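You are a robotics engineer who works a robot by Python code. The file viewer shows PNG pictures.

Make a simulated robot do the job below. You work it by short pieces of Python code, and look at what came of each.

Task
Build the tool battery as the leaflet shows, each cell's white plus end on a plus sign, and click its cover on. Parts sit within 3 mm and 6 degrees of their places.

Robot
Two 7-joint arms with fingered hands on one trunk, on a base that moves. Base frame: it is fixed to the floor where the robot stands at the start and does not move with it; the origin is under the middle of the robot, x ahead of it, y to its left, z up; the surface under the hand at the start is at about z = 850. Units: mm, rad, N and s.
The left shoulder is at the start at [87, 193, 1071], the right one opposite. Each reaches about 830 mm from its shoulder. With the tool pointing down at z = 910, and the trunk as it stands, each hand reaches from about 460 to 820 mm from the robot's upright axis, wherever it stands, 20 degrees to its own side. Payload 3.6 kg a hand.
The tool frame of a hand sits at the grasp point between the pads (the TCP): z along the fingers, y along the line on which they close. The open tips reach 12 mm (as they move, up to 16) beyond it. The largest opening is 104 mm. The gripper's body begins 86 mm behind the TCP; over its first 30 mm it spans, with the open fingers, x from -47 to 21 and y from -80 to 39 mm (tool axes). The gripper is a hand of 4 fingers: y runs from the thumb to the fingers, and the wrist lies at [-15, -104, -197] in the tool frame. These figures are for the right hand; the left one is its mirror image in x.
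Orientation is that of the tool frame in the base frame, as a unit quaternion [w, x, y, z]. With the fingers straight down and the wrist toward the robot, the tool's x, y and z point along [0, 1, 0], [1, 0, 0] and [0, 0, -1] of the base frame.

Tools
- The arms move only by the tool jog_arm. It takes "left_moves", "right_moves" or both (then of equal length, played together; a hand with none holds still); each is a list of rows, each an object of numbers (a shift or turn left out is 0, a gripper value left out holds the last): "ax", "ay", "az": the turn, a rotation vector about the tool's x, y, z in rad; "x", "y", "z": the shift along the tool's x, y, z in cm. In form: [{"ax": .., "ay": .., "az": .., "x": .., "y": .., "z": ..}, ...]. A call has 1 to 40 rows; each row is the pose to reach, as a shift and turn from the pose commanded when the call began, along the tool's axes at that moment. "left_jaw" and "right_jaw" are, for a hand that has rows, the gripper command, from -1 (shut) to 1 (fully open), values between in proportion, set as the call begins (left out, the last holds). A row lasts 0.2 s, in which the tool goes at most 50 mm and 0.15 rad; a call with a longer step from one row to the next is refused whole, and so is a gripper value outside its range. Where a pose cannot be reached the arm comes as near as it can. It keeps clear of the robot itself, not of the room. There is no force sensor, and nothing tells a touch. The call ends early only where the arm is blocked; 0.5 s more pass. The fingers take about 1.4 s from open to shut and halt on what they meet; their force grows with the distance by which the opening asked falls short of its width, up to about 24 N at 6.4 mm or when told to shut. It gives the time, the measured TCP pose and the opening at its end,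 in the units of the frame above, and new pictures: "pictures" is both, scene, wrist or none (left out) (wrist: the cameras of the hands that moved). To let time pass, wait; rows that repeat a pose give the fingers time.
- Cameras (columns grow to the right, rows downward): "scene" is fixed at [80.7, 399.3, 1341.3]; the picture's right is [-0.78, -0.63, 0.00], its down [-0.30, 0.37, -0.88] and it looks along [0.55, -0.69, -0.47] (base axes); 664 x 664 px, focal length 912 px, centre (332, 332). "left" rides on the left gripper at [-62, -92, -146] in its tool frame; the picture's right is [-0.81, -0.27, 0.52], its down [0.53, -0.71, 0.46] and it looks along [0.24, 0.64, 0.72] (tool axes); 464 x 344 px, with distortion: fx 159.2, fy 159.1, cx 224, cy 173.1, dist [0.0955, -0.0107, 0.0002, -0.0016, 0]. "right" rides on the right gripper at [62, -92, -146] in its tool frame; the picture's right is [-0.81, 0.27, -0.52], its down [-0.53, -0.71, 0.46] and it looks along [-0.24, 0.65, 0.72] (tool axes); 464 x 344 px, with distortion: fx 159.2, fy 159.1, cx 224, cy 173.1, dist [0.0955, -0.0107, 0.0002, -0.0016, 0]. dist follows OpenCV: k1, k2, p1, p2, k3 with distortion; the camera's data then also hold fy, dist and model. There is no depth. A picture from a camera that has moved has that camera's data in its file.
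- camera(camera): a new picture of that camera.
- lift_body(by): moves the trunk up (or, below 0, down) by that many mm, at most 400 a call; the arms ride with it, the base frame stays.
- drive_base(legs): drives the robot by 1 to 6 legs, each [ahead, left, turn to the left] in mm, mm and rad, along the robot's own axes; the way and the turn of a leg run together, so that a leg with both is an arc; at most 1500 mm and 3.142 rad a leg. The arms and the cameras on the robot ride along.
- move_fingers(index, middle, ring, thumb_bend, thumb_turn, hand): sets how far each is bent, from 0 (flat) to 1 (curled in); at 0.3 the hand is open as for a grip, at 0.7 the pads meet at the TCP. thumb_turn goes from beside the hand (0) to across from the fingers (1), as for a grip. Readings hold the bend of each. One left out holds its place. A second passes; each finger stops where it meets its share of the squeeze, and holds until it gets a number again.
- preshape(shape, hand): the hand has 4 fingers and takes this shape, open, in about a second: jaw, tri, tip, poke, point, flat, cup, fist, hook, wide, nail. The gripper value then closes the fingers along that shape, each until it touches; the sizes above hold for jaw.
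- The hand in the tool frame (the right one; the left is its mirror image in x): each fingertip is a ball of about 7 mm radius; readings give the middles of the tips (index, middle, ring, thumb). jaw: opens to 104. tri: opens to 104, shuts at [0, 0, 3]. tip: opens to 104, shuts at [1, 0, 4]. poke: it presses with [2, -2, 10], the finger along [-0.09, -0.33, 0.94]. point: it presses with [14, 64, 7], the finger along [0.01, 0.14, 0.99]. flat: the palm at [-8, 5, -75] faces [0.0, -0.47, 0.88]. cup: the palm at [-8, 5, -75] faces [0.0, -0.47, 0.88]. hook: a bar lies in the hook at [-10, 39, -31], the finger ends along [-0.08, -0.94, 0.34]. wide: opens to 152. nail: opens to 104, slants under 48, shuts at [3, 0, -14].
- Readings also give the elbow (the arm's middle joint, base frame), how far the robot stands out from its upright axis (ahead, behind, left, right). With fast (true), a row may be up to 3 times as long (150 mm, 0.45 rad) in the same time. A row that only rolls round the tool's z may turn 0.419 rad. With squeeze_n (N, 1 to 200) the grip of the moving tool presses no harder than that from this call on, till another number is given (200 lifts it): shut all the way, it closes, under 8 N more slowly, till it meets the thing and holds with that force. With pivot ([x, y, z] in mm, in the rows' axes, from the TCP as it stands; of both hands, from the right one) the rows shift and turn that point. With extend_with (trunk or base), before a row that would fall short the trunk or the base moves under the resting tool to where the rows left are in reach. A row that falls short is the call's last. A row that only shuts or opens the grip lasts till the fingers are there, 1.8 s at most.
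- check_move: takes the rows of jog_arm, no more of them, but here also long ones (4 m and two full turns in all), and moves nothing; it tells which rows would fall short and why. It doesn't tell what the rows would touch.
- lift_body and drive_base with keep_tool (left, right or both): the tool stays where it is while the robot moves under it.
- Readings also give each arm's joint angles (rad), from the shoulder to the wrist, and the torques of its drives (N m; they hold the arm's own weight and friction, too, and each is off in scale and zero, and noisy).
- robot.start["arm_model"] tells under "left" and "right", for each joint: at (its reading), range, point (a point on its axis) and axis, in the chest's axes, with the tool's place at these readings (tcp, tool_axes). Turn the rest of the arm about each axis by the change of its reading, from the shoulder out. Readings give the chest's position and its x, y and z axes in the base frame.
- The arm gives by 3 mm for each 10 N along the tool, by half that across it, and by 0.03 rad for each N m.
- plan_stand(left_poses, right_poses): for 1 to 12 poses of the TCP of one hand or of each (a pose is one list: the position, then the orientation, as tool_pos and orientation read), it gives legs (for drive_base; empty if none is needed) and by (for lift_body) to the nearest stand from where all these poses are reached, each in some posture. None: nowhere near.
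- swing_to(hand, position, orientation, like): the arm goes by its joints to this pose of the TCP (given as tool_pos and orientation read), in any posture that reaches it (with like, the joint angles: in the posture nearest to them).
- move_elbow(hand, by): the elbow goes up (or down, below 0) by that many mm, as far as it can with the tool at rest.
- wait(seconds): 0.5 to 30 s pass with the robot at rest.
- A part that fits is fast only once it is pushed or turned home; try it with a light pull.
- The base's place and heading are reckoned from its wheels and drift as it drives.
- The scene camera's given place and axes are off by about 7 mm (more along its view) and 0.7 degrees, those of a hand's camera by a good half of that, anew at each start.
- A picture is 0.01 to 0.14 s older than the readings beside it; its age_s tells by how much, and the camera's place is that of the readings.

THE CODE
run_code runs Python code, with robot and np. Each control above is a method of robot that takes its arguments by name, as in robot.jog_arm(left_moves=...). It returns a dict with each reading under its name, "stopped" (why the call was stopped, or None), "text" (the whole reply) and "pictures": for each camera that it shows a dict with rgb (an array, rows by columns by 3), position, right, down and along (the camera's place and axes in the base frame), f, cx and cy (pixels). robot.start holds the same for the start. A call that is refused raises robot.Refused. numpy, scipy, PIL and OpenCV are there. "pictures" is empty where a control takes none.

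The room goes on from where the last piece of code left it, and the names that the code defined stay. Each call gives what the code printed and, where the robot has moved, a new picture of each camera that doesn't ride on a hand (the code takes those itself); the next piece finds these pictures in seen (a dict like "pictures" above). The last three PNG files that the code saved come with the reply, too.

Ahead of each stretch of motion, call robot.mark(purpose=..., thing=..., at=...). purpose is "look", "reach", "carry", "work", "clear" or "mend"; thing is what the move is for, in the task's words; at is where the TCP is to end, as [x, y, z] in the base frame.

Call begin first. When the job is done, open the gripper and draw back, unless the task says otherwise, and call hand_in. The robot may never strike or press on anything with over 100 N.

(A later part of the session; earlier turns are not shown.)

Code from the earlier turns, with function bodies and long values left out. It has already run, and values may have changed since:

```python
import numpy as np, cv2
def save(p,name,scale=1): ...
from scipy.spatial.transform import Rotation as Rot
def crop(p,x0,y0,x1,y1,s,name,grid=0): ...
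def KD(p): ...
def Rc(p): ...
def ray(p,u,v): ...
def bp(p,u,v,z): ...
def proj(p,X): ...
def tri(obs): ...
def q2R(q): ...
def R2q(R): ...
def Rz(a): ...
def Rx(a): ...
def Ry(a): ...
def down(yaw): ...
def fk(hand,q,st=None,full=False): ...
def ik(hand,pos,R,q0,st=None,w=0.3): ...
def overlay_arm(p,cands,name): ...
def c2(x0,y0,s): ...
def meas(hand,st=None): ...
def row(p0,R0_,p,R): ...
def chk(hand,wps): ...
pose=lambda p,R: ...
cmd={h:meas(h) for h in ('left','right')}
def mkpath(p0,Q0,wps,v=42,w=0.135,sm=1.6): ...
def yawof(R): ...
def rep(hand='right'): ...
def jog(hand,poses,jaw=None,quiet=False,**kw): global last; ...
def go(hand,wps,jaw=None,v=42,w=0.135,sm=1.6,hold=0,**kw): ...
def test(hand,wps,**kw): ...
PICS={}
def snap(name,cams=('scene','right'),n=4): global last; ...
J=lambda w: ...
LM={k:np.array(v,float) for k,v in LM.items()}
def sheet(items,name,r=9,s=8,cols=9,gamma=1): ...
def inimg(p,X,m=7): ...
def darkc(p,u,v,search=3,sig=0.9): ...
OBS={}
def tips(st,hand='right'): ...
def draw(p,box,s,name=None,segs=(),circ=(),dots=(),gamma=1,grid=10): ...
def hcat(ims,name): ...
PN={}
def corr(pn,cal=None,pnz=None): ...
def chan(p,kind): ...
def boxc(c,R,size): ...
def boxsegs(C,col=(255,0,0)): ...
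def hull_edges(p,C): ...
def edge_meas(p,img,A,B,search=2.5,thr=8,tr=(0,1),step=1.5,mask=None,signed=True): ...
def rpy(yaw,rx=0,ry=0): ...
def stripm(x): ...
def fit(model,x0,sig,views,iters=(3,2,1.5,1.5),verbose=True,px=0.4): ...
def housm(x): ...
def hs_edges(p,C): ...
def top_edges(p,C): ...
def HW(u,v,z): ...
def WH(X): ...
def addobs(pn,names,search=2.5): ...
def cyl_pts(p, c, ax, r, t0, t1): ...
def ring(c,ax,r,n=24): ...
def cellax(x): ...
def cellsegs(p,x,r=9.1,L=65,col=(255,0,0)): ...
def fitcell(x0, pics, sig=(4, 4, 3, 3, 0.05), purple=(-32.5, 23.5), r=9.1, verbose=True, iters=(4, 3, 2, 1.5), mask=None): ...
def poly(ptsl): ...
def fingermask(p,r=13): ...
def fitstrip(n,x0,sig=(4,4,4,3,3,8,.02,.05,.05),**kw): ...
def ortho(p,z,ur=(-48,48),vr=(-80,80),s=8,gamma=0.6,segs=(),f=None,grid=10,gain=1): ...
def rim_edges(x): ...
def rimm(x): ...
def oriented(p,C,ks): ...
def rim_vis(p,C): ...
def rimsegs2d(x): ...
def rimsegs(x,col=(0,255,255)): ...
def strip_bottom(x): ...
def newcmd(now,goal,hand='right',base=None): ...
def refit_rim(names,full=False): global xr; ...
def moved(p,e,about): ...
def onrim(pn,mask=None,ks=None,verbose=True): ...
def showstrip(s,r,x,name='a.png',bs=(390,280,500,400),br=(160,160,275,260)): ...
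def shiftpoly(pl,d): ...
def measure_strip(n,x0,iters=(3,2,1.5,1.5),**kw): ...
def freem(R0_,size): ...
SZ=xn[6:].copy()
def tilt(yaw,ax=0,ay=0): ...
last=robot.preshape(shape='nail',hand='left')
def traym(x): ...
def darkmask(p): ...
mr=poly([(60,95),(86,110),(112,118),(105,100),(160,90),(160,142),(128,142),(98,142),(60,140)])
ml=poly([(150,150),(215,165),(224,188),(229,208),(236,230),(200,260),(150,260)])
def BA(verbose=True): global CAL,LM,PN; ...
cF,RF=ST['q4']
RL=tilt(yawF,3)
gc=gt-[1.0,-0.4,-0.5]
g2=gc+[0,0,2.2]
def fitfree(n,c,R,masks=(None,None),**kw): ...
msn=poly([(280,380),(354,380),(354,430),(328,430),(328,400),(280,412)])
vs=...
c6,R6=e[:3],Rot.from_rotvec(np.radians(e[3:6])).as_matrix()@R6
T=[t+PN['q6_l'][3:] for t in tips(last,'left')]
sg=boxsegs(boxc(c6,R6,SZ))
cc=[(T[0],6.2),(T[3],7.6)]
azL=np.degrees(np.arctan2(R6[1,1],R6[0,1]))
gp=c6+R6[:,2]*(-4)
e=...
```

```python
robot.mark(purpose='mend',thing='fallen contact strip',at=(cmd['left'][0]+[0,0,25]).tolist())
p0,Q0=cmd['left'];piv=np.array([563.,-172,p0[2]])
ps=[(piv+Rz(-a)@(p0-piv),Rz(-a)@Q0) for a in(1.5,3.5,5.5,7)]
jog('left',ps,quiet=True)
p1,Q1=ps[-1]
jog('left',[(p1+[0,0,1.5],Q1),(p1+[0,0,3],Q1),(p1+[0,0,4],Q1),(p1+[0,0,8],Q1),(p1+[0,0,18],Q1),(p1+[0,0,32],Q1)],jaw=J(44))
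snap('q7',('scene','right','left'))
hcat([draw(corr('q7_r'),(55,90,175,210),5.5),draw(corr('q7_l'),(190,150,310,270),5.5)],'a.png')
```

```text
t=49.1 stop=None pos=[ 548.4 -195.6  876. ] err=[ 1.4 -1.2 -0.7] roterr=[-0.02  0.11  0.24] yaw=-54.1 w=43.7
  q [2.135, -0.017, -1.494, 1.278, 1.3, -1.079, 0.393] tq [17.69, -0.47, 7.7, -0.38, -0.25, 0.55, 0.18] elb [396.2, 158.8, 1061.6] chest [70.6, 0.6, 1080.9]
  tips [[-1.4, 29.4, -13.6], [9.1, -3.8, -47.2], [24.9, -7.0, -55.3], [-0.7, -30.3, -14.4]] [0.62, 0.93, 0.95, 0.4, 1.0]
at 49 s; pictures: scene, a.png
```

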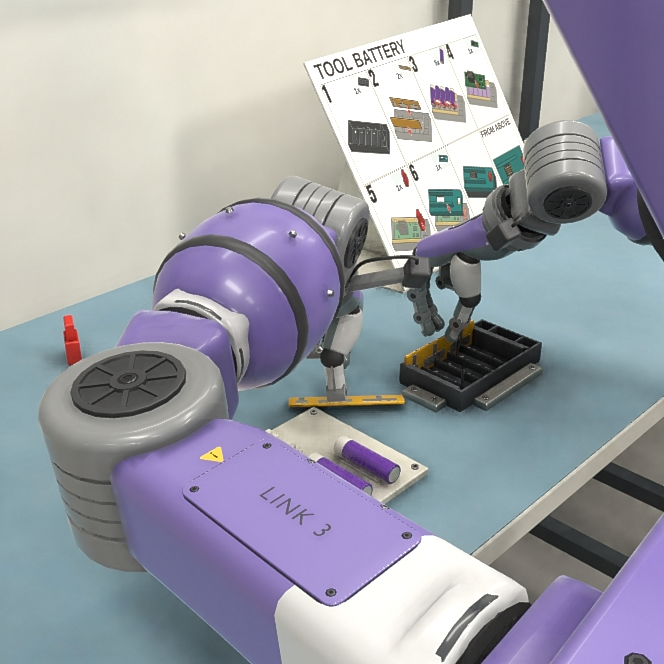

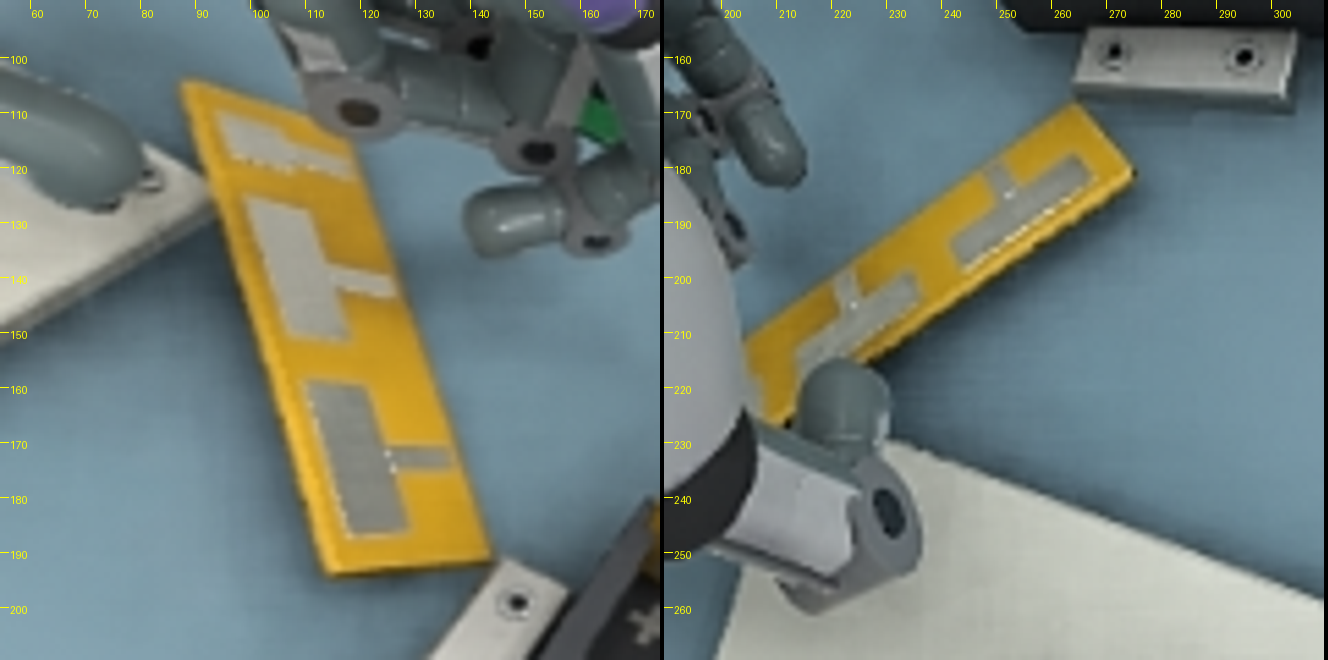

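```python
addobs('q7_l',['s1','s2'],search=3.5);addobs('q7_r',['s1','s2','s3','s4'],search=3.5)
OBS['q7_l','s3']=darkc(PICS['q7_l'],*proj(corr('q7_l'),LM['s3'])[0],search=4,sig=2.0)
BA(False)
vs=[(corr('q7_r'),'orange',hull_edges,12,poly([(105,90),(175,90),(175,118),(118,116),(106,110)])),(corr('q7_l'),'orange',hull_edges,12,poly([(150,150),(206,190),(206,226),(213,224),(215,213),(232,213),(232,260),(150,260)])),(corr('q7_s'),'orange',hull_edges,12,poly([(325,380),(348,380),(348,400),(325,400)]))]
e=fit(freem(R6,SZ),np.r_[c6,0,0,0],[4,4,4,10,10,10],vs,iters=(4,3,2,1.5))
cF,RF=e[:3],Rot.from_rotvec(np.radians(e[3:6])).as_matrix()@R6;print(boxc(cF,RF,SZ)[[5,7,4,6]].round(1).tolist(),RF.round(3))
azL=np.degrees(np.arctan2(RF[1,1],RF[0,1]));print(azL)
print('stop corners',bp(corr('q7_r'),145,190.7,858.8).round(1),bp(corr('q7_l'),264,165.3,858.8).round(1),bp(corr('q7_l'),304.3,168.3,858.8).round(1))
for d in(5,7,9):
    for s_,r_ in((-1,7.6),(1,6.2)): print(d,s_,(cF+RF[:,2]*(-14.3+d)+RF[:,1]*s_*(56.7+r_)).round(1))
def test2(lw,rw,**kw):
    a=mkpath(*cmd['left'],lw,**kw);b=mkpath(*cmd['right'],rw,**kw);n=max(len(a),len(b));a+=[a[-1]]*(n-len(a));b+=[b[-1]]*(n-len(b))
    r=robot.check_move(left_moves=[row(*cmd['left'],*x) for x in a],right_moves=[row(*cmd['right'],*x) for x in b])
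    print(n,[l for l in r['text'].split('\n') if 'fingertips' not in l]);return a,b
gp=cF+RF[:,2]*(-6);gp[2]=861
for lean in(15,20,25):
    RE=down(azL)@Ry(-lean)
    test2([(cmd['left'][0]+[0,0,25],cmd['left'][1]),(gp+[0,0,50],RE),(gp,RE)],[(cmd['right'][0]+[0,0,25],cmd['right'][1]),([520,-410,935],down(10))])
```

```text
rms 0.157 {('p1_s', 's3'): [-0.8, -0.1], ('p7_r', 't2'): [0.0, -1.0], ('p8_r', 's1'): [-0.2, -0.8]}
x [546.58, -201.54, 857.6, -1.46, -1.42, 0.0]
  sd [0.07, 0.06, 0.05, 0.11, 0.11, 0.07] n/med [(146, 0.08), (93, 0.11), (144, 0.12)]
[[512.5, -248.8, 852.0], [598.0, -174.0, 851.7], [494.7, -228.4, 861.2], [580.2, -153.7, 860.9]] [[-0.213  0.753  0.623]
 [ 0.24   0.658 -0.713]
 [-0.947 -0.002 -0.321]]
41.18347178345587
stop corners [ 511.5 -250.1  858.8] [ 511.9 -250.5  858.8] [ 468.7 -245.7  858.8]
5 -1 [ 492.4 -237.2  860.7]
5 1 [ 588.1 -153.5  860.4]
7 -1 [ 493.6 -238.7  860.1]
7 1 [ 589.4 -154.9  859.8]
9 -1 [ 494.9 -240.1  859.5]
9 1 [ 590.6 -156.3  859.1]
16 ['every row is in reach']
17 ['every row is in reach']
17 ['every row is in reach']
at 49 s; pictures: scene
```

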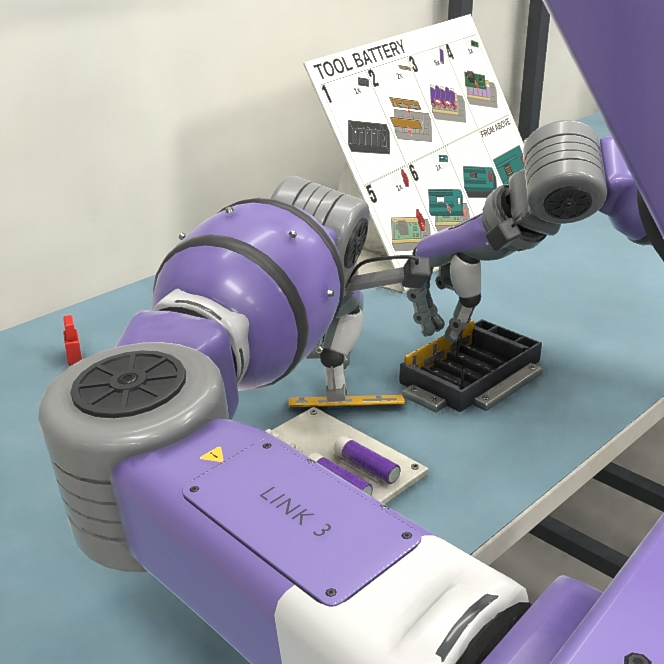

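```python
def jog2(a,b,ljaw=None,rjaw=None,**kw):
    global last
    n=max(len(a),len(b));a=a+[a[-1]]*(n-len(a));b=b+[b[-1]]*(n-len(b))
    k=dict(left_moves=[row(*cmd['left'],*x) for x in a],right_moves=[row(*cmd['right'],*x) for x in b])
    if ljaw is not None:k['left_jaw']=float(ljaw)
    if rjaw is not None:k['right_jaw']=float(rjaw)
    last=robot.jog_arm(**k,**kw);cmd['left']=a[-1];cmd['right']=b[-1]
    if last['stopped'] or 'short' in last['text']: print(last['text'][:500])
    rep('left');rep('right')
RE=down(azL)@Ry(-17)
gp=cF+RF[:,2]*(-7.8);gp[2]=861
robot.mark(purpose='mend',thing='fallen contact strip',at=gp.tolist())
a,b=test2([(cmd['left'][0]+[0,0,20],cmd['left'][1]),(gp+[0,0,36],RE)],[(cmd['right'][0]+[0,0,22],cmd['right'][1]),([520,-410,935],down(10))])
jog2(a,b,ljaw=1,squeeze_n=10)
last=robot.move_fingers(hand='left',index=0.23,thumb_bend=0.23);rep('left')
snap('q8',('scene','right','left'))
T=tips(last,'left');cc=[(T[0],6.2),(T[3],7.6)]
hcat([draw(corr('q8_r'),(50,40,230,220),3.7,circ=cc),draw(corr('q8_l'),(170,130,330,300),4,circ=cc)],'a.png')
```

```text
15 ['every row is in reach']
t=52.5 stop=None pos=[ 542.3 -196.6  897.1] err=[ 0.6 -0.6  0.1] roterr=[ 0.16 -0.24  0.03] yaw=41.2 w=98.9
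  q [2.18, -0.291, -1.545, 1.248, 0.888, -1.796, 2.269] tq [15.01, 0.69, 6.42, -0.95, -0.85, -0.04, 0.07] elb [375.5, 74.3, 1075.6] chest [70.2, 0.2, 1080.8]
  tips [[0.3, 58.1, 2.1], [9.1, -3.8, -47.2], [24.9, -7.0, -55.3], [0.5, -60.1, 1.7]] [0.3, 0.93, 0.95, 0.34, 0.97]
t=52.5 stop=None pos=[ 518.4 -408.9  935.8] err=[-1.6  1.1  0.8] roterr=[-0.24 -0.1  -0.02] yaw=10.0 w=7.5
  q [1.843, 1.475, -1.016, 1.801, 1.494, -1.162, 0.154] tq [9.13, 5.59, 7.4, 1.64, -0.17, 0.49, 0.06] elb [140.4, -500.4, 1065.5] chest [70.2, 0.2, 1080.8]
  tips [[9.0, 11.9, 3.9], [-7.6, 11.6, 3.7], [-25.3, -7.1, -54.9], [0.1, -13.3, 3.3]] [0.66, 0.65, 0.95, 0.67, 1.0]
t=53.3 stop=None pos=[ 542.5 -196.4  897. ] err=[ 0.8 -0.4  0. ] roterr=[ 0.15 -0.25 -0.02] yaw=41.2 w=109.2
  q [2.18, -0.29, -1.545, 1.248, 0.888, -1.794, 2.267] tq [15.32, 0.85, 6.44, -0.71, -0.7, -0.12, 0.1] elb [375.5, 74.3, 1075.6] chest [70.1, 0.2, 1080.8]
  tips [[-6.5, 58.5, 3.3], [9.1, -3.8, -47.2], [24.9, -7.0, -55.3], [-0.1, -66.0, -1.1]] [0.3, 0.93, 0.95, 0.27, 0.97]
at 53 s; pictures: scene, a.png
```

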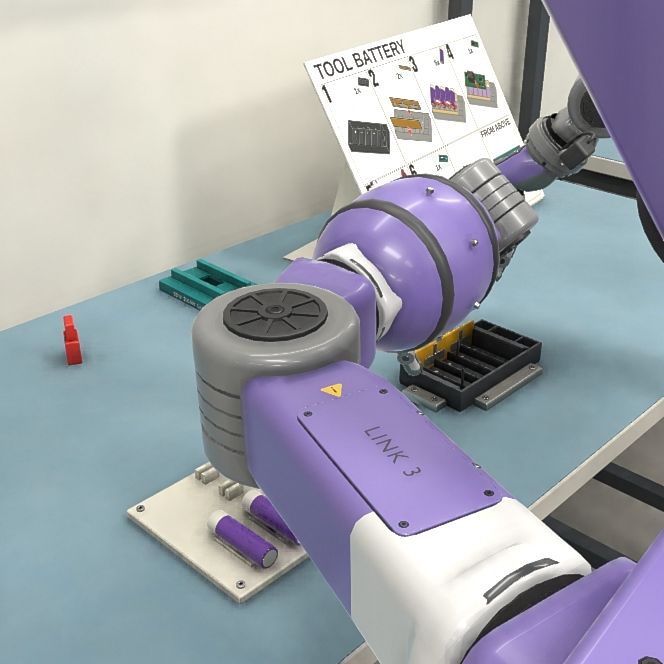

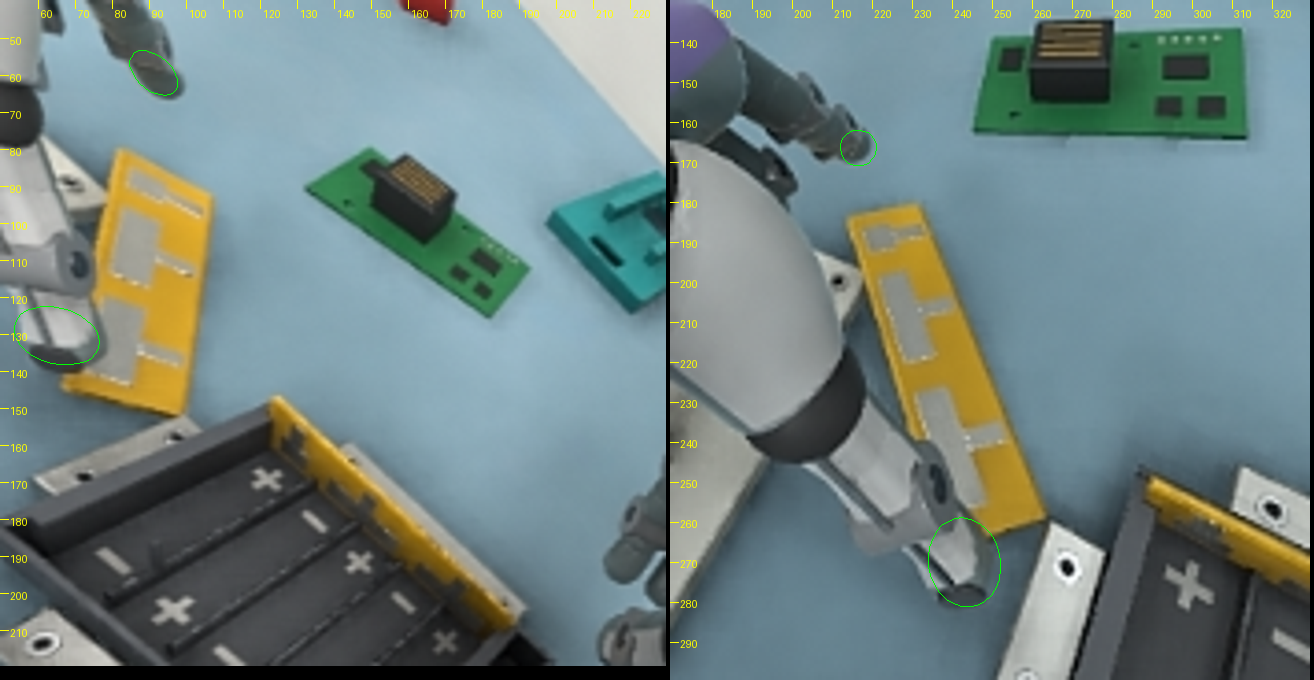

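```python
last=robot.move_fingers(hand='left',index=0.2);rep('left')
print(last['text'][-900:])
```

```text
t=54.2 stop=None pos=[ 542.5 -196.4  897. ] err=[ 0.8 -0.4  0. ] roterr=[ 0.15 -0.25 -0.02] yaw=41.2 w=109.9
  q [2.18, -0.29, -1.545, 1.248, 0.888, -1.794, 2.267] tq [15.2, -0.05, 6.9, -0.63, -0.75, -0.15, 0.1] elb [375.5, 74.3, 1075.6] chest [70.1, 0.2, 1080.8]
  tips [[-6.6, 59.0, 3.9], [9.1, -3.8, -47.2], [24.9, -7.0, -55.3], [-0.1, -66.0, -1.1]] [0.29, 0.93, 0.95, 0.26, 0.97]
3.8, -47.2], [24.9, -7.0, -55.3], [-0.1, -66.0, -1.1]]
left_joint angles: [2.18, -0.29, -1.545, 1.248, 0.888, -1.794, 2.267]
left_joint torques: [15.2, -0.05, 6.9, -0.63, -0.75, -0.15, 0.1]
left_elbow: [375.5, 74.3, 1075.6]
right_tool_pos: [518.3, -409.0, 936.0]
right_orientation: [0.002, 0.644, 0.765, -0.001]
right_grip_width: 7.5
right_shape: tri
right_bend: [0.66, 0.65, 0.95, 0.67, 1.0]
right_fingertips: [[9.0, 11.9, 3.9], [-7.6, 11.6, 3.7], [-25.3, -7.1, -54.9], [0.1, -13.3, 3.3]]
right_joint angles: [1.843, 1.477, -1.014, 1.801, 1.494, -1.162, 0.154]
right_joint torques: [9.14, 5.2, 7.14, 1.72, -0.24, 0.5, 0.02]
right_elbow: [140.4, -500.4, 1065.5]
trunk travel left (down, up): [-300.0, 236.0]
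robot x, y, heading: [1.5, 0.8, 0.003]
stands out: [604.0, 284.0, 260.0, 562.0]
chest position: [70.1, 0.2, 1080.8]
chest axes: [[0.8259, 0.0, -0.5638], [0.0, 1.0, 0.0], [0.5638, 0.0, 0.8259]]
at 54 s; pictures: scene
```

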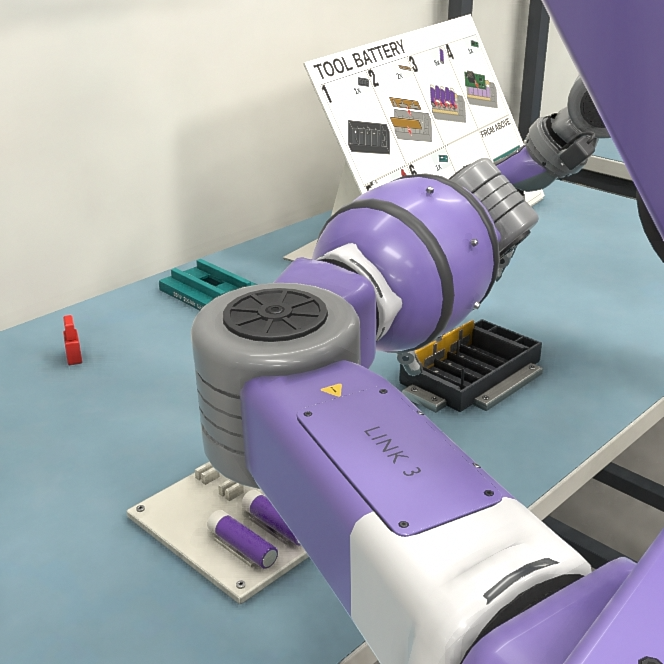

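```python
last=robot.move_fingers(hand='left',index=0.1);rep('left')
snap('q9',('right','left'),n=2)
T=tips(last,'left');cc=[(T[0],6.2),(T[3],7.6)]
hcat([draw(corr('q9_r'),(30,0,210,180),3.7,circ=cc),draw(corr('q9_l'),(150,120,330,300),3.7,circ=cc)],'a.png')
```

```text
t=55.3 stop=None pos=[ 542.5 -196.4  897. ] err=[ 0.8 -0.4  0. ] roterr=[ 0.15 -0.25 -0.02] yaw=41.2 w=118.0
  q [2.18, -0.29, -1.545, 1.248, 0.888, -1.794, 2.267] tq [15.37, 0.0, 6.61, -0.79, -0.73, -0.11, 0.08] elb [375.5, 74.3, 1075.6] chest [70.1, 0.2, 1080.8]
  tips [[-7.7, 67.2, -1.2], [9.1, -3.8, -47.2], [24.9, -7.0, -55.3], [-0.1, -66.0, -1.1]] [0.24, 0.93, 0.95, 0.26, 0.97]
at 55 s; pictures: scene, a.png
```

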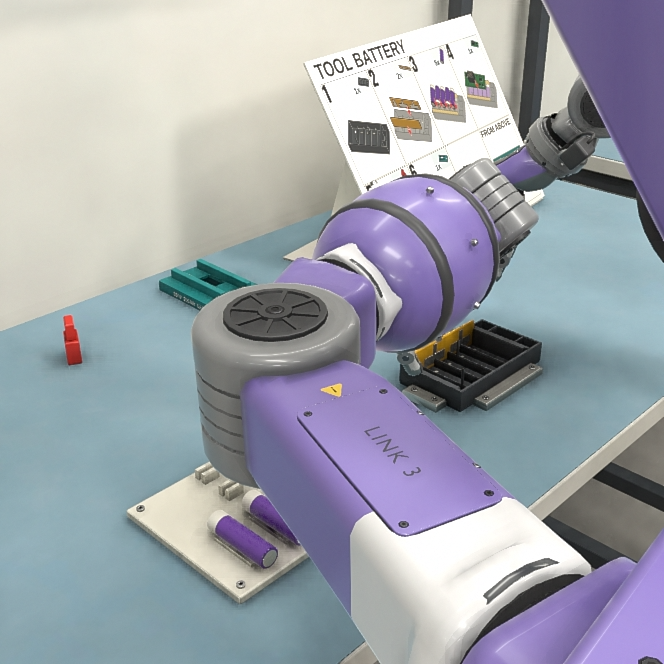

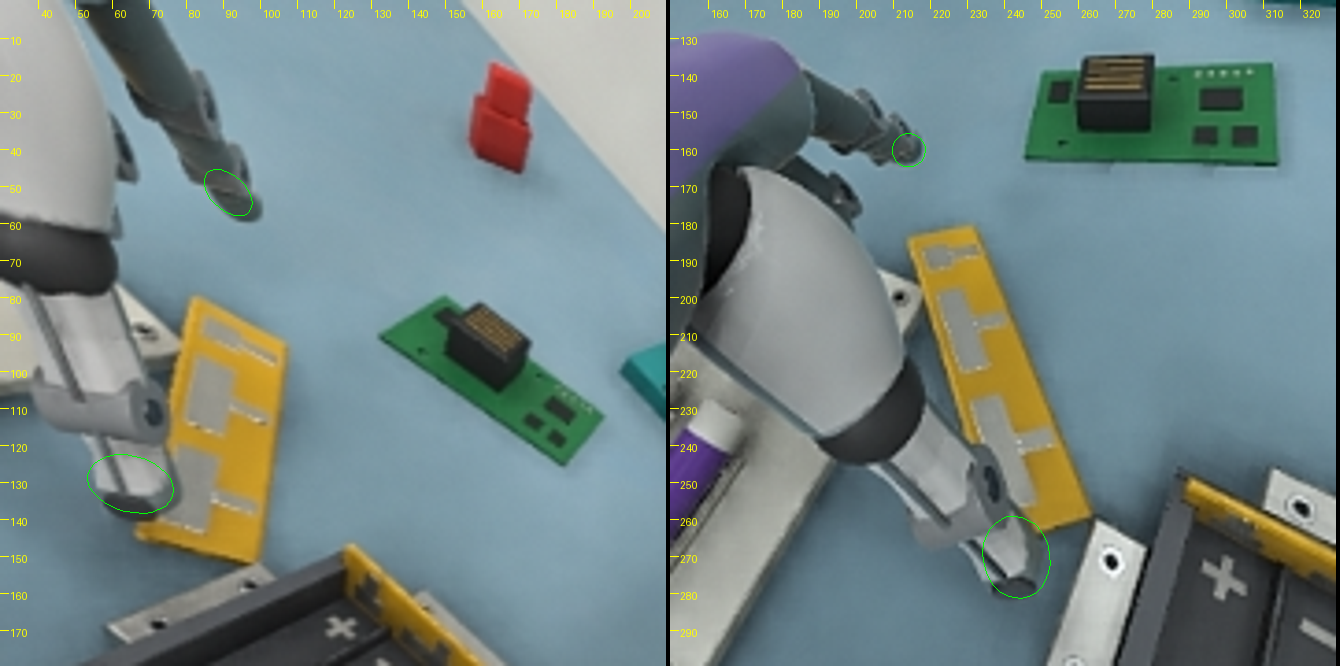

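```python
tI=np.array([-7.2,67.2,-1.2]);tT=np.array([-0.1,-66,-1.1])
v=RE@(tI-tT);v/=np.linalg.norm(v);w_=np.array([RF[0,1],RF[1,1],0]);w_/=np.linalg.norm(w_)
RE2=Rot.align_vectors([w_],[v])[0].as_matrix()@RE
def reg(n,cams=('r','l'),names=('s1','s2','s3','s4','s5','t2'),show=True):
    it=[]
    for c in cams:
        pn=n+'_'+c;p=corr(pn)
        for k in (names[c] if isinstance(names,dict) else names):
            uv=inimg(p,LM[k],5)
            if uv is None: continue
            px=np.linalg.norm(proj(p,LM[k]+[1,0,0])[0]-uv)+np.linalg.norm(proj(p,LM[k]+[0,1,0])[0]-uv)
            OBS[pn,k]=darkc(PICS[pn],*uv,search=3.5,sig=max(0.9,0.55*px));it.append((pn,k,OBS[pn,k]))
    if show: sheet(it,'reg.png')
    BA(False);print({n+'_'+c:PN[n+'_'+c][3:].round(1) for c in cams})
reg('q9',names={'l':('s1','s2','s5','t2'),'r':('s3','s4','t2','s1')})
Xt=cF+RF[:,2]*(-14.3+6.5)+w_*(-56.7-7.6-2.4);Xt[2]=861.0
gE=Xt-RE2@tT
off=meas('left')[0]+PN['q9_l'][3:]-cmd['left'][0];print(gE,off)
go('left',[(gE-off+[0,0,11],RE2)],v=9)
snap('q10',('right','left'))
reg('q10',names={'l':('s1','s2','s5'),'r':('s3','s4','t2')})
T=[t+PN['q10_l'][3:] for t in tips(last,'left')];cc=[(T[0],6.2),(T[3],7.6)]
for i in(0,3): print(T[i].round(1),(RF.T@(T[i]-[0,0,11]-cF)).round(1))
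hcat([draw(corr('q10_r'),(40,45,150,175),5.5,circ=cc),draw(corr('q10_l'),(185,145,295,300),4.8,circ=cc)],'a.png')
```

```text
rms 0.158 {('p7_r', 't2'): [0.1, -1.0], ('p8_r', 's1'): [-0.2, -0.8]}
{'q9_r': array([-0.2,  2. , -0. ]), 'q9_l': array([-0.1, -1.1, -0.2])}
[ 539.06801073 -194.15850429  858.84444985] [ 0.62976342 -1.50664037 -0.23923753]
t=56.6 stop=None pos=[ 540.  -192.1  868.5] err=[ 1.6  0.6 -1.6] roterr=[ 0.11 -0.08 -0.13] yaw=44.0 w=125.7
  q [2.135, -0.291, -1.583, 1.246, 0.881, -1.785, 2.337] tq [15.15, 0.26, 6.91, -0.83, -0.78, -0.13, 0.14] elb [376.7, 71.9, 1058.1] chest [70.2, 0.2, 1080.7]
  tips [[-9.1, 75.4, -4.7], [9.1, -3.8, -47.2], [24.9, -7.0, -55.3], [-0.1, -66.0, -1.1]] [0.17, 0.93, 0.95, 0.26, 0.97]
rms 0.158 {('p7_r', 't2'): [0.1, -1.1], ('p8_r', 's1'): [-0.2, -0.8]}
{'q10_r': array([-0.3,  1.8, -0.1]), 'q10_l': array([0.5, 0.1, 0.1])}
[ 600.  -144.9  874.7] [-3.5 77.4 -9.1]
[ 492.9 -237.7  870.6] [  0.9 -64.2  -8.3]
at 57 s; pictures: scene, reg.png, a.png
```

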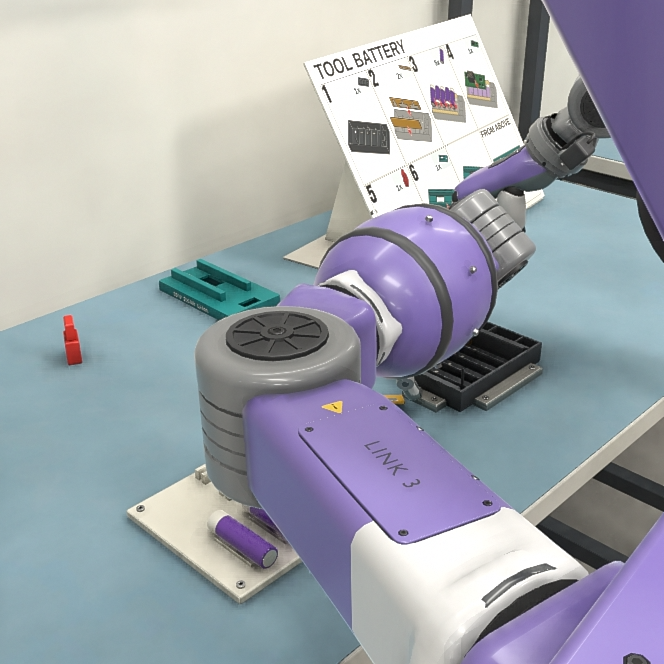

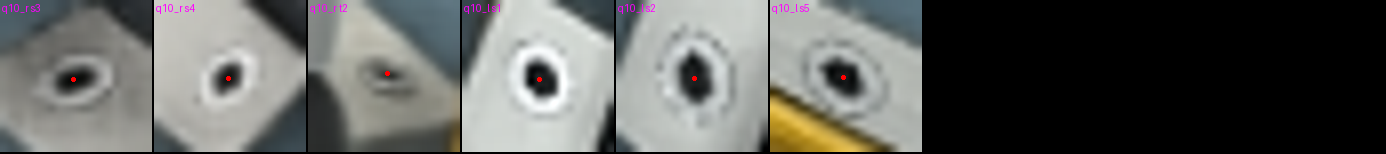

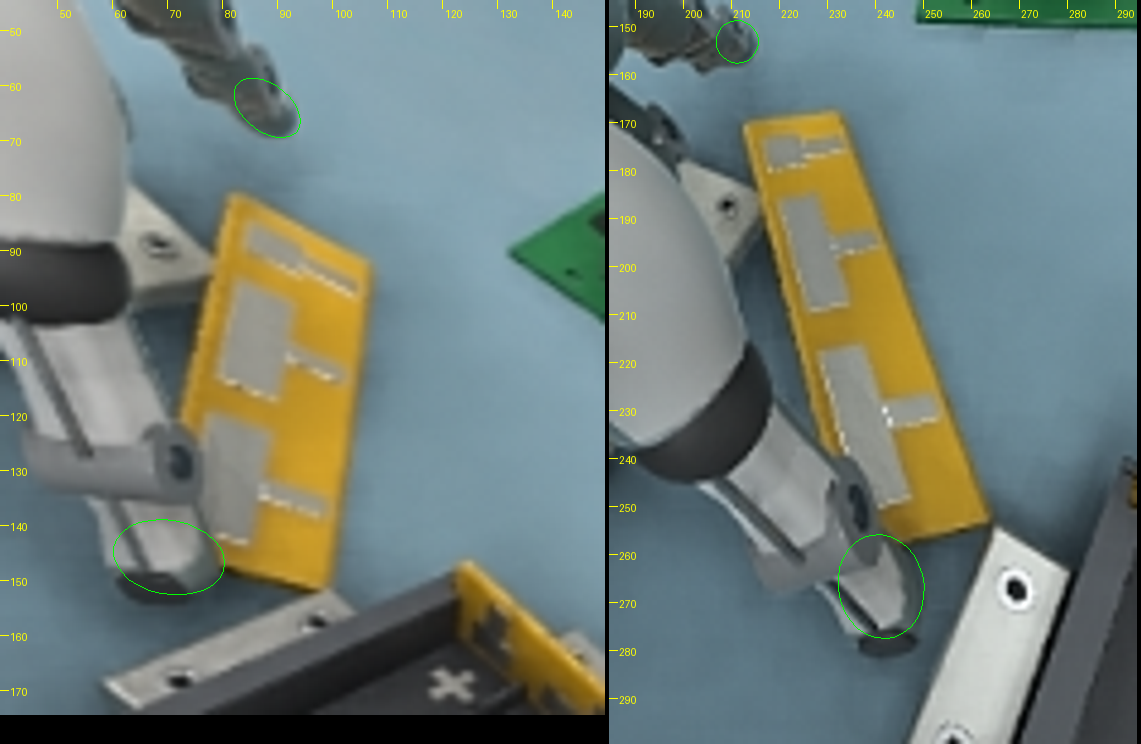

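```python
p0,Q0=cmd['left'];d=-w_*2.1
jog('left',[(p0+d+[0,0,-0.5],Q0),(p0+d+[0,0,-4],Q0),(p0+d+[0,0,-7.5],Q0),(p0+d+[0,0,-9.5],Q0)])
snap('q11',('right','left'),n=3)
T=[t+PN['q10_l'][3:] for t in tips(last,'left')];cc=[(T[0],6.2),(T[3],7.6)];PN['q11_r']=PN['q10_r'].copy()
for i in(0,3): print(T[i].round(1),(RF.T@(T[i]-cF)).round(1))
sg=boxsegs(boxc(cF,RF,SZ))
hcat([draw(corr('q11_r'),(40,45,150,175),5.5,circ=cc,segs=sg),draw(corr('q11_l'),(185,135,295,300),4.5,circ=cc)],'a.png')
```

```text
t=57.9 stop=None pos=[ 538.  -193.9  859.2] err=[ 1.1  0.1 -1.4] roterr=[ 0.11 -0.08 -0.13] yaw=44.0 w=125.7
  q [2.117, -0.297, -1.593, 1.239, 0.869, -1.777, 2.344] tq [15.08, 0.4, 6.5, -0.33, -0.81, -0.29, 0.12] elb [375.9, 73.0, 1054.6] chest [70.2, 0.2, 1080.8]
  tips [[-9.1, 75.4, -4.7], [9.1, -3.8, -47.2], [24.9, -7.0, -55.3], [-0.1, -66.0, -1.1]] [0.17, 0.93, 0.95, 0.26, 0.97]
[ 598.  -146.7  865.4] [-5.1 74.8 -9.6]
[ 490.9 -239.5  861.3] [ -0.7 -66.9  -8.9]
at 58 s; pictures: scene, a.png
```

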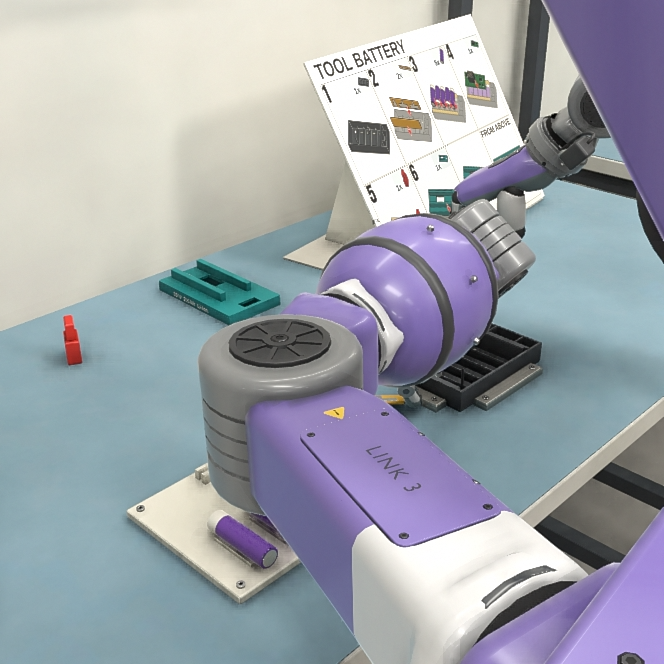

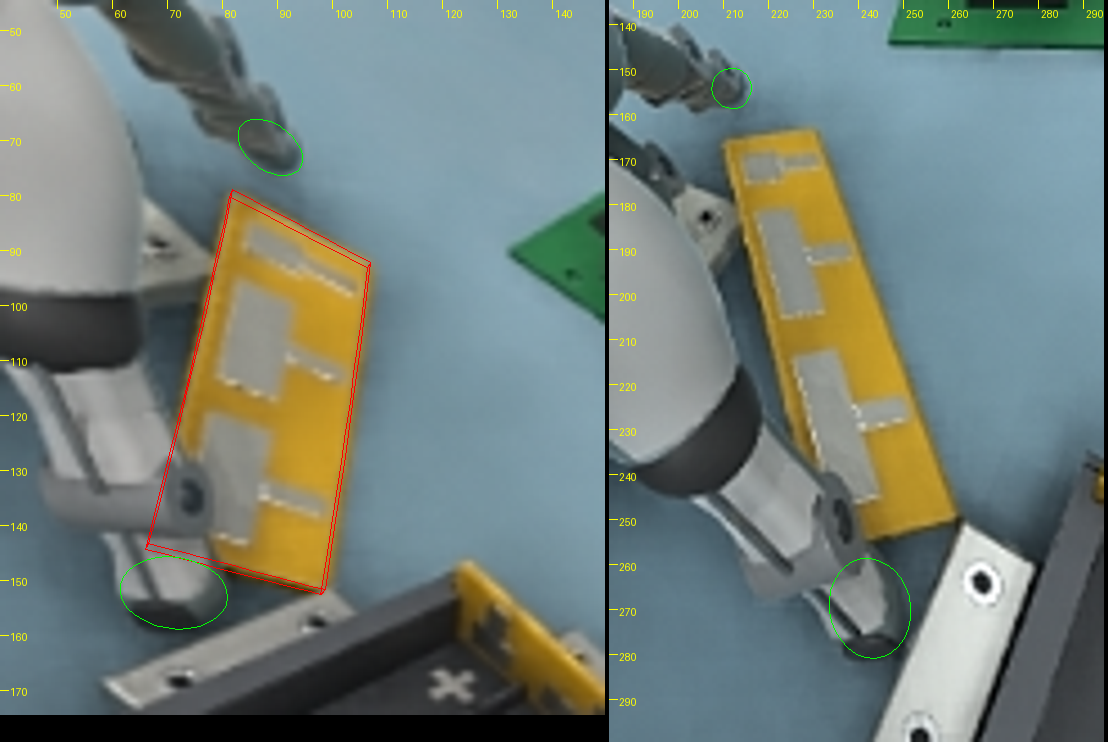

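```python
last=robot.move_fingers(hand='left',index=0.5,thumb_bend=0.5);rep('left')
snap('q12',('right','left'),n=3)
T=[t+PN['q10_l'][3:] for t in tips(last,'left')];cc=[(T[0],6.2),(T[3],7.6)];PN['q12_r']=PN['q10_r'].copy()
for i in(0,3): print(T[i].round(1),(RF.T@(T[i]-cF)).round(1))
hcat([draw(corr('q12_r'),(40,45,150,175),5.5,circ=cc,segs=sg),draw(corr('q12_l'),(185,135,295,300),4.5,circ=cc)],'a.png')
```

```text
t=59.1 stop=None pos=[ 538.2 -193.3  860.1] err=[ 1.3  0.7 -0.5] roterr=[ 0.17 -0.23 -0.11] yaw=44.0 w=93.8
  q [2.117, -0.295, -1.593, 1.241, 0.869, -1.778, 2.344] tq [14.75, -0.96, 6.15, -0.37, -0.46, -0.1, 0.1] elb [375.9, 73.0, 1054.6] chest [70.0, 0.2, 1080.8]
  tips [[-7.0, 56.4, 2.7], [9.1, -3.8, -47.2], [24.9, -7.0, -55.3], [-1.5, -51.8, 2.9]] [0.32, 0.93, 0.95, 0.37, 0.97]
[ 584.5 -159.4  859. ] [ 0.7 56.2 -6.9]
[ 503.  -230.8  858.4] [  1.5 -52.1  -6.5]
at 59 s; pictures: scene, a.png
```

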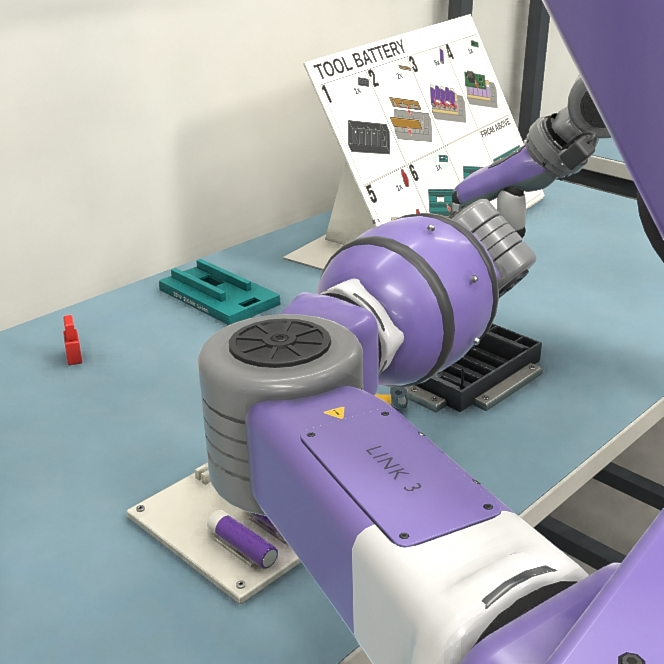

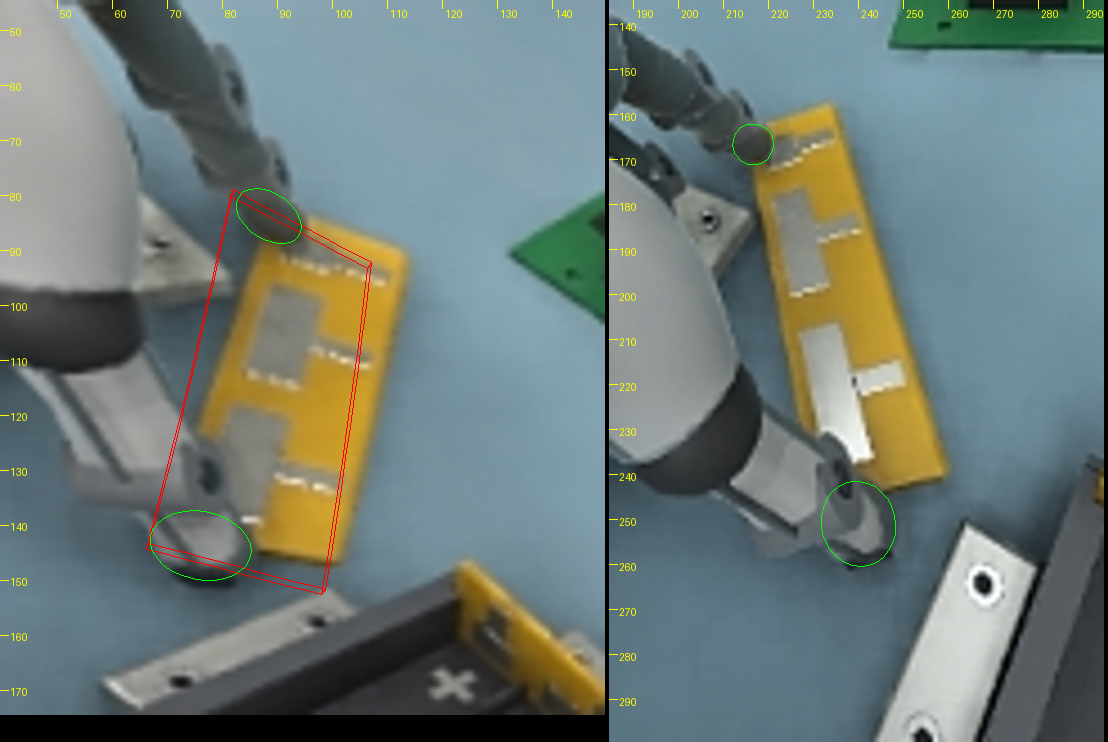

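```python
snap('q12',('scene','right','left'),n=4)
reg('q12',names={'l':('s1','s2','s5','t2'),'r':('s3','s4','t2')},show=False)
Rflat=np.array([[0,0,-1.],w_,np.cross([0,0,-1.],w_)]).T
mr=poly([(40,45),(100,45),(96,90),(84,92),(70,110),(84,125),(87,150),(40,160)]);ml=poly([(185,135),(222,150),(223,173),(200,200),(226,225),(240,232),(247,245),(250,265),(185,300)])
c12,R12=fitfree('q12',np.r_[cF[:2]+w_[:2]*9+Rflat[:2,2]*5,853.2],Rflat,(mr,ml))
T=[t+PN['q12_l'][3:] for t in tips(last,'left')];cc=[(T[0],6.2),(T[3],7.6)]
for i in(0,3): print(T[i].round(1),(R12.T@(T[i]-c12)).round(1))
sg=boxsegs(boxc(c12,R12,SZ))
hcat([draw(corr('q12_r'),(40,45,150,175),5.5,circ=cc,segs=sg),draw(corr('q12_l'),(185,135,295,300),4.5,circ=cc,segs=sg)],'a.png')
draw(corr('q12_s'),(360,370,440,420),10,'b.png',segs=sg)
```

```text
rms 0.157 {('p7_r', 't2'): [0.1, -1.1], ('p8_r', 's1'): [-0.2, -0.8]}
{'q12_r': array([-0.2,  1.7,  0. ]), 'q12_l': array([-0. , -1. ,  0.1])}
x [555.58, -199.17, 855.83, 2.07, 3.34, -3.25]
  sd [0.15, 0.15, 0.31, 1.18, 0.95, 0.09] n/med [(79, 0.21), (106, 0.15)]
[[519.5, -245.3, 854.9], [609.0, -175.5, 852.4], [502.0, -222.8, 856.8], [591.5, -152.9, 854.3]]
[ 584.  -160.6  859. ] [ -3.3  46.  -13.2]
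[ 502.5 -232.   858.4] [ -0.8 -62.1  -6.9]
at 59 s; pictures: a.png, b.png
```

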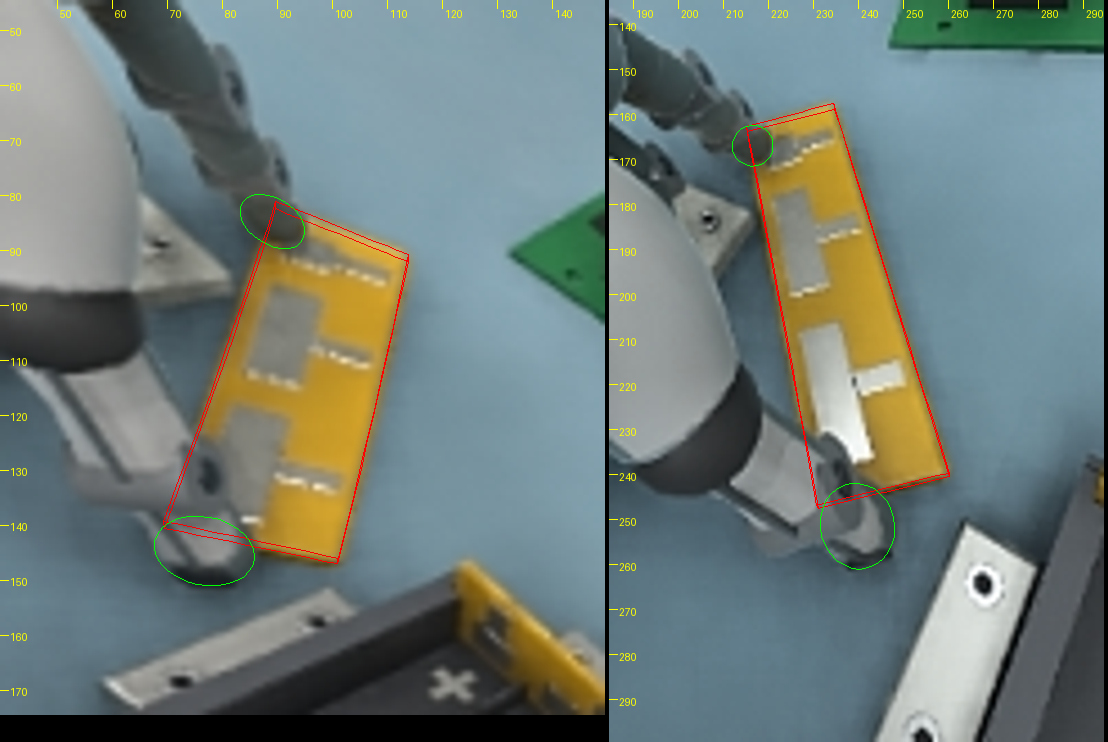

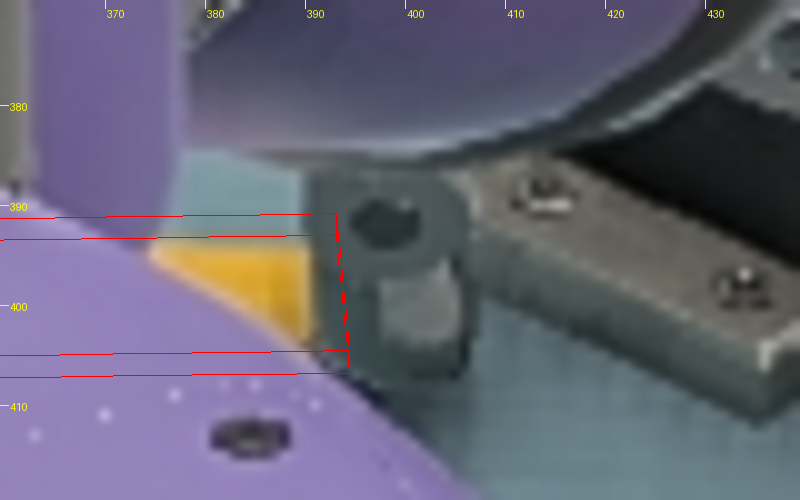

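```python
p0,Q0=cmd['left'];piv=np.r_[T[3][:2],p0[2]]
ps=[(piv+Rz(-a)@(p0-piv)+[0,0,-0.7],Rz(-a)@Q0) for a in(1,4,7.5,11,13.5)]
p1,Q1=ps[-1]
robot.mark(purpose='mend',thing='fallen contact strip',at=(p1+[0,0,35]).tolist())
jog('left',ps+[(p1+[0,0,4],Q1),(p1+[0,0,16],Q1),(p1+[0,0,35],Q1)])
snap('q13',('right','left'),n=3)
hcat([draw(corr('q13_r'),(40,45,170,175),5.3),draw(corr('q13_l'),(170,135,310,300),4.5)],'a.png')
```

```text
t=61.2 stop=None pos=[ 546.4 -202.5  894.9] err=[1.6 0.6 0. ] roterr=[0.13 0.24 0.16] yaw=30.8 w=53.7
  q [2.175, -0.23, -1.546, 1.306, 0.892, -1.67, 2.131] tq [16.01, 0.41, 7.28, -0.53, -0.76, -0.1, 0.18] elb [383.5, 94.4, 1075.0] chest [70.1, 0.3, 1082.0]
  tips [[-6.4, 46.9, 5.4], [9.1, -3.8, -47.2], [24.9, -7.0, -55.3], [-3.0, -21.6, 2.5]] [0.38, 0.93, 0.95, 0.57, 1.0]
at 61 s; pictures: scene, a.png
```

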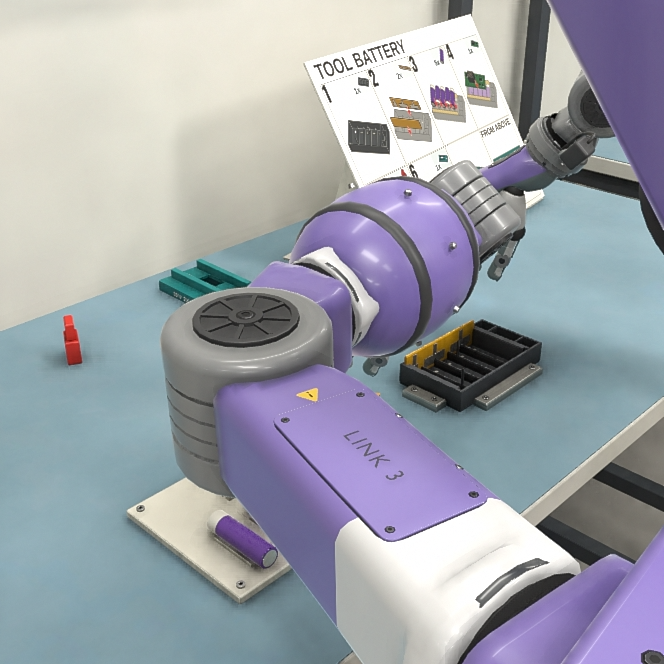

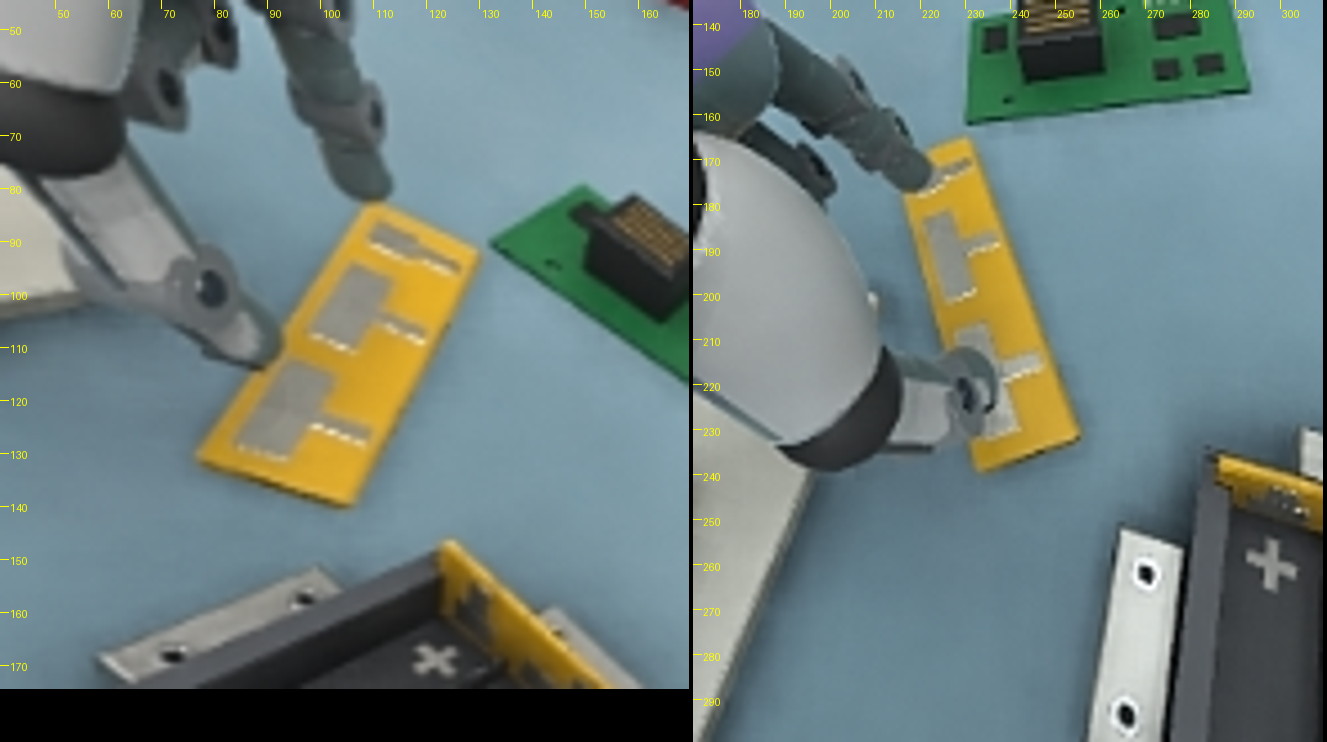

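```python
reg('q13',names={'l':('s1','s2','s5'),'r':('s3','s4','s1')},show=False)
def flatm(x): return boxc([x[0],x[1],x[2]],np.array([[0,0,-1.],Rz(x[3])[:,0],np.cross([0,0,-1.],Rz(x[3])[:,0])]).T,SZ)
r_=c2(40,45,5.3);cn=[bp(corr('q13_r'),*r_(*a),854) for a in((197,458),(355,505),(482,252),(372,200))];print(np.round(cn,1))
d=cn[2]+cn[3]-cn[0]-cn[1]
xfl=fit(flatm,np.r_[np.mean(cn,0)[:2],853,np.degrees(np.arctan2(d[1],d[0]))],[3,3,1.5,3],[(corr('q13_r'),'orange',hull_edges,12,poly([(80,100),(96,104),(92,116),(80,116)])),(corr('q13_l'),'orange',hull_edges,12,poly([(210,160),(224,168),(224,178),(214,180),(220,210),(238,212),(238,232),(200,240)]))])
print(flatm(xfl).round(1)[[0,1,2,3]])
print('board corner',bp(corr('q13_r'),131.6,90.3,853).round(1))
```

```text
rms 0.156 {('p1_s', 's4'): [0.7, -0.5], ('p7_r', 't2'): [0.1, -1.1], ('p8_r', 's1'): [-0.2, -0.8]}
{'q13_r': array([-0.3,  1.4,  0. ]), 'q13_l': array([ 0., -0.,  0.])}
[[ 518.4 -213.6  854. ]
 [ 533.3 -239.8  854. ]
 [ 632.5 -185.2  854. ]
 [ 618.7 -159.6  854. ]]
x [575.16, -199.69, 854.16, 28.37]
  sd [0.12, 0.12, 0.24, 0.09] n/med [(99, 0.25), (93, 0.14)]
[[ 518.4 -214.1  855.4]
 [ 532.  -239.2  855.4]
 [ 618.3 -160.1  855.4]
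 [ 631.9 -185.3  855.4]]
board corner [ 638.5 -182.   853. ]
at 61 s; pictures: none, as the robot has not moved
```

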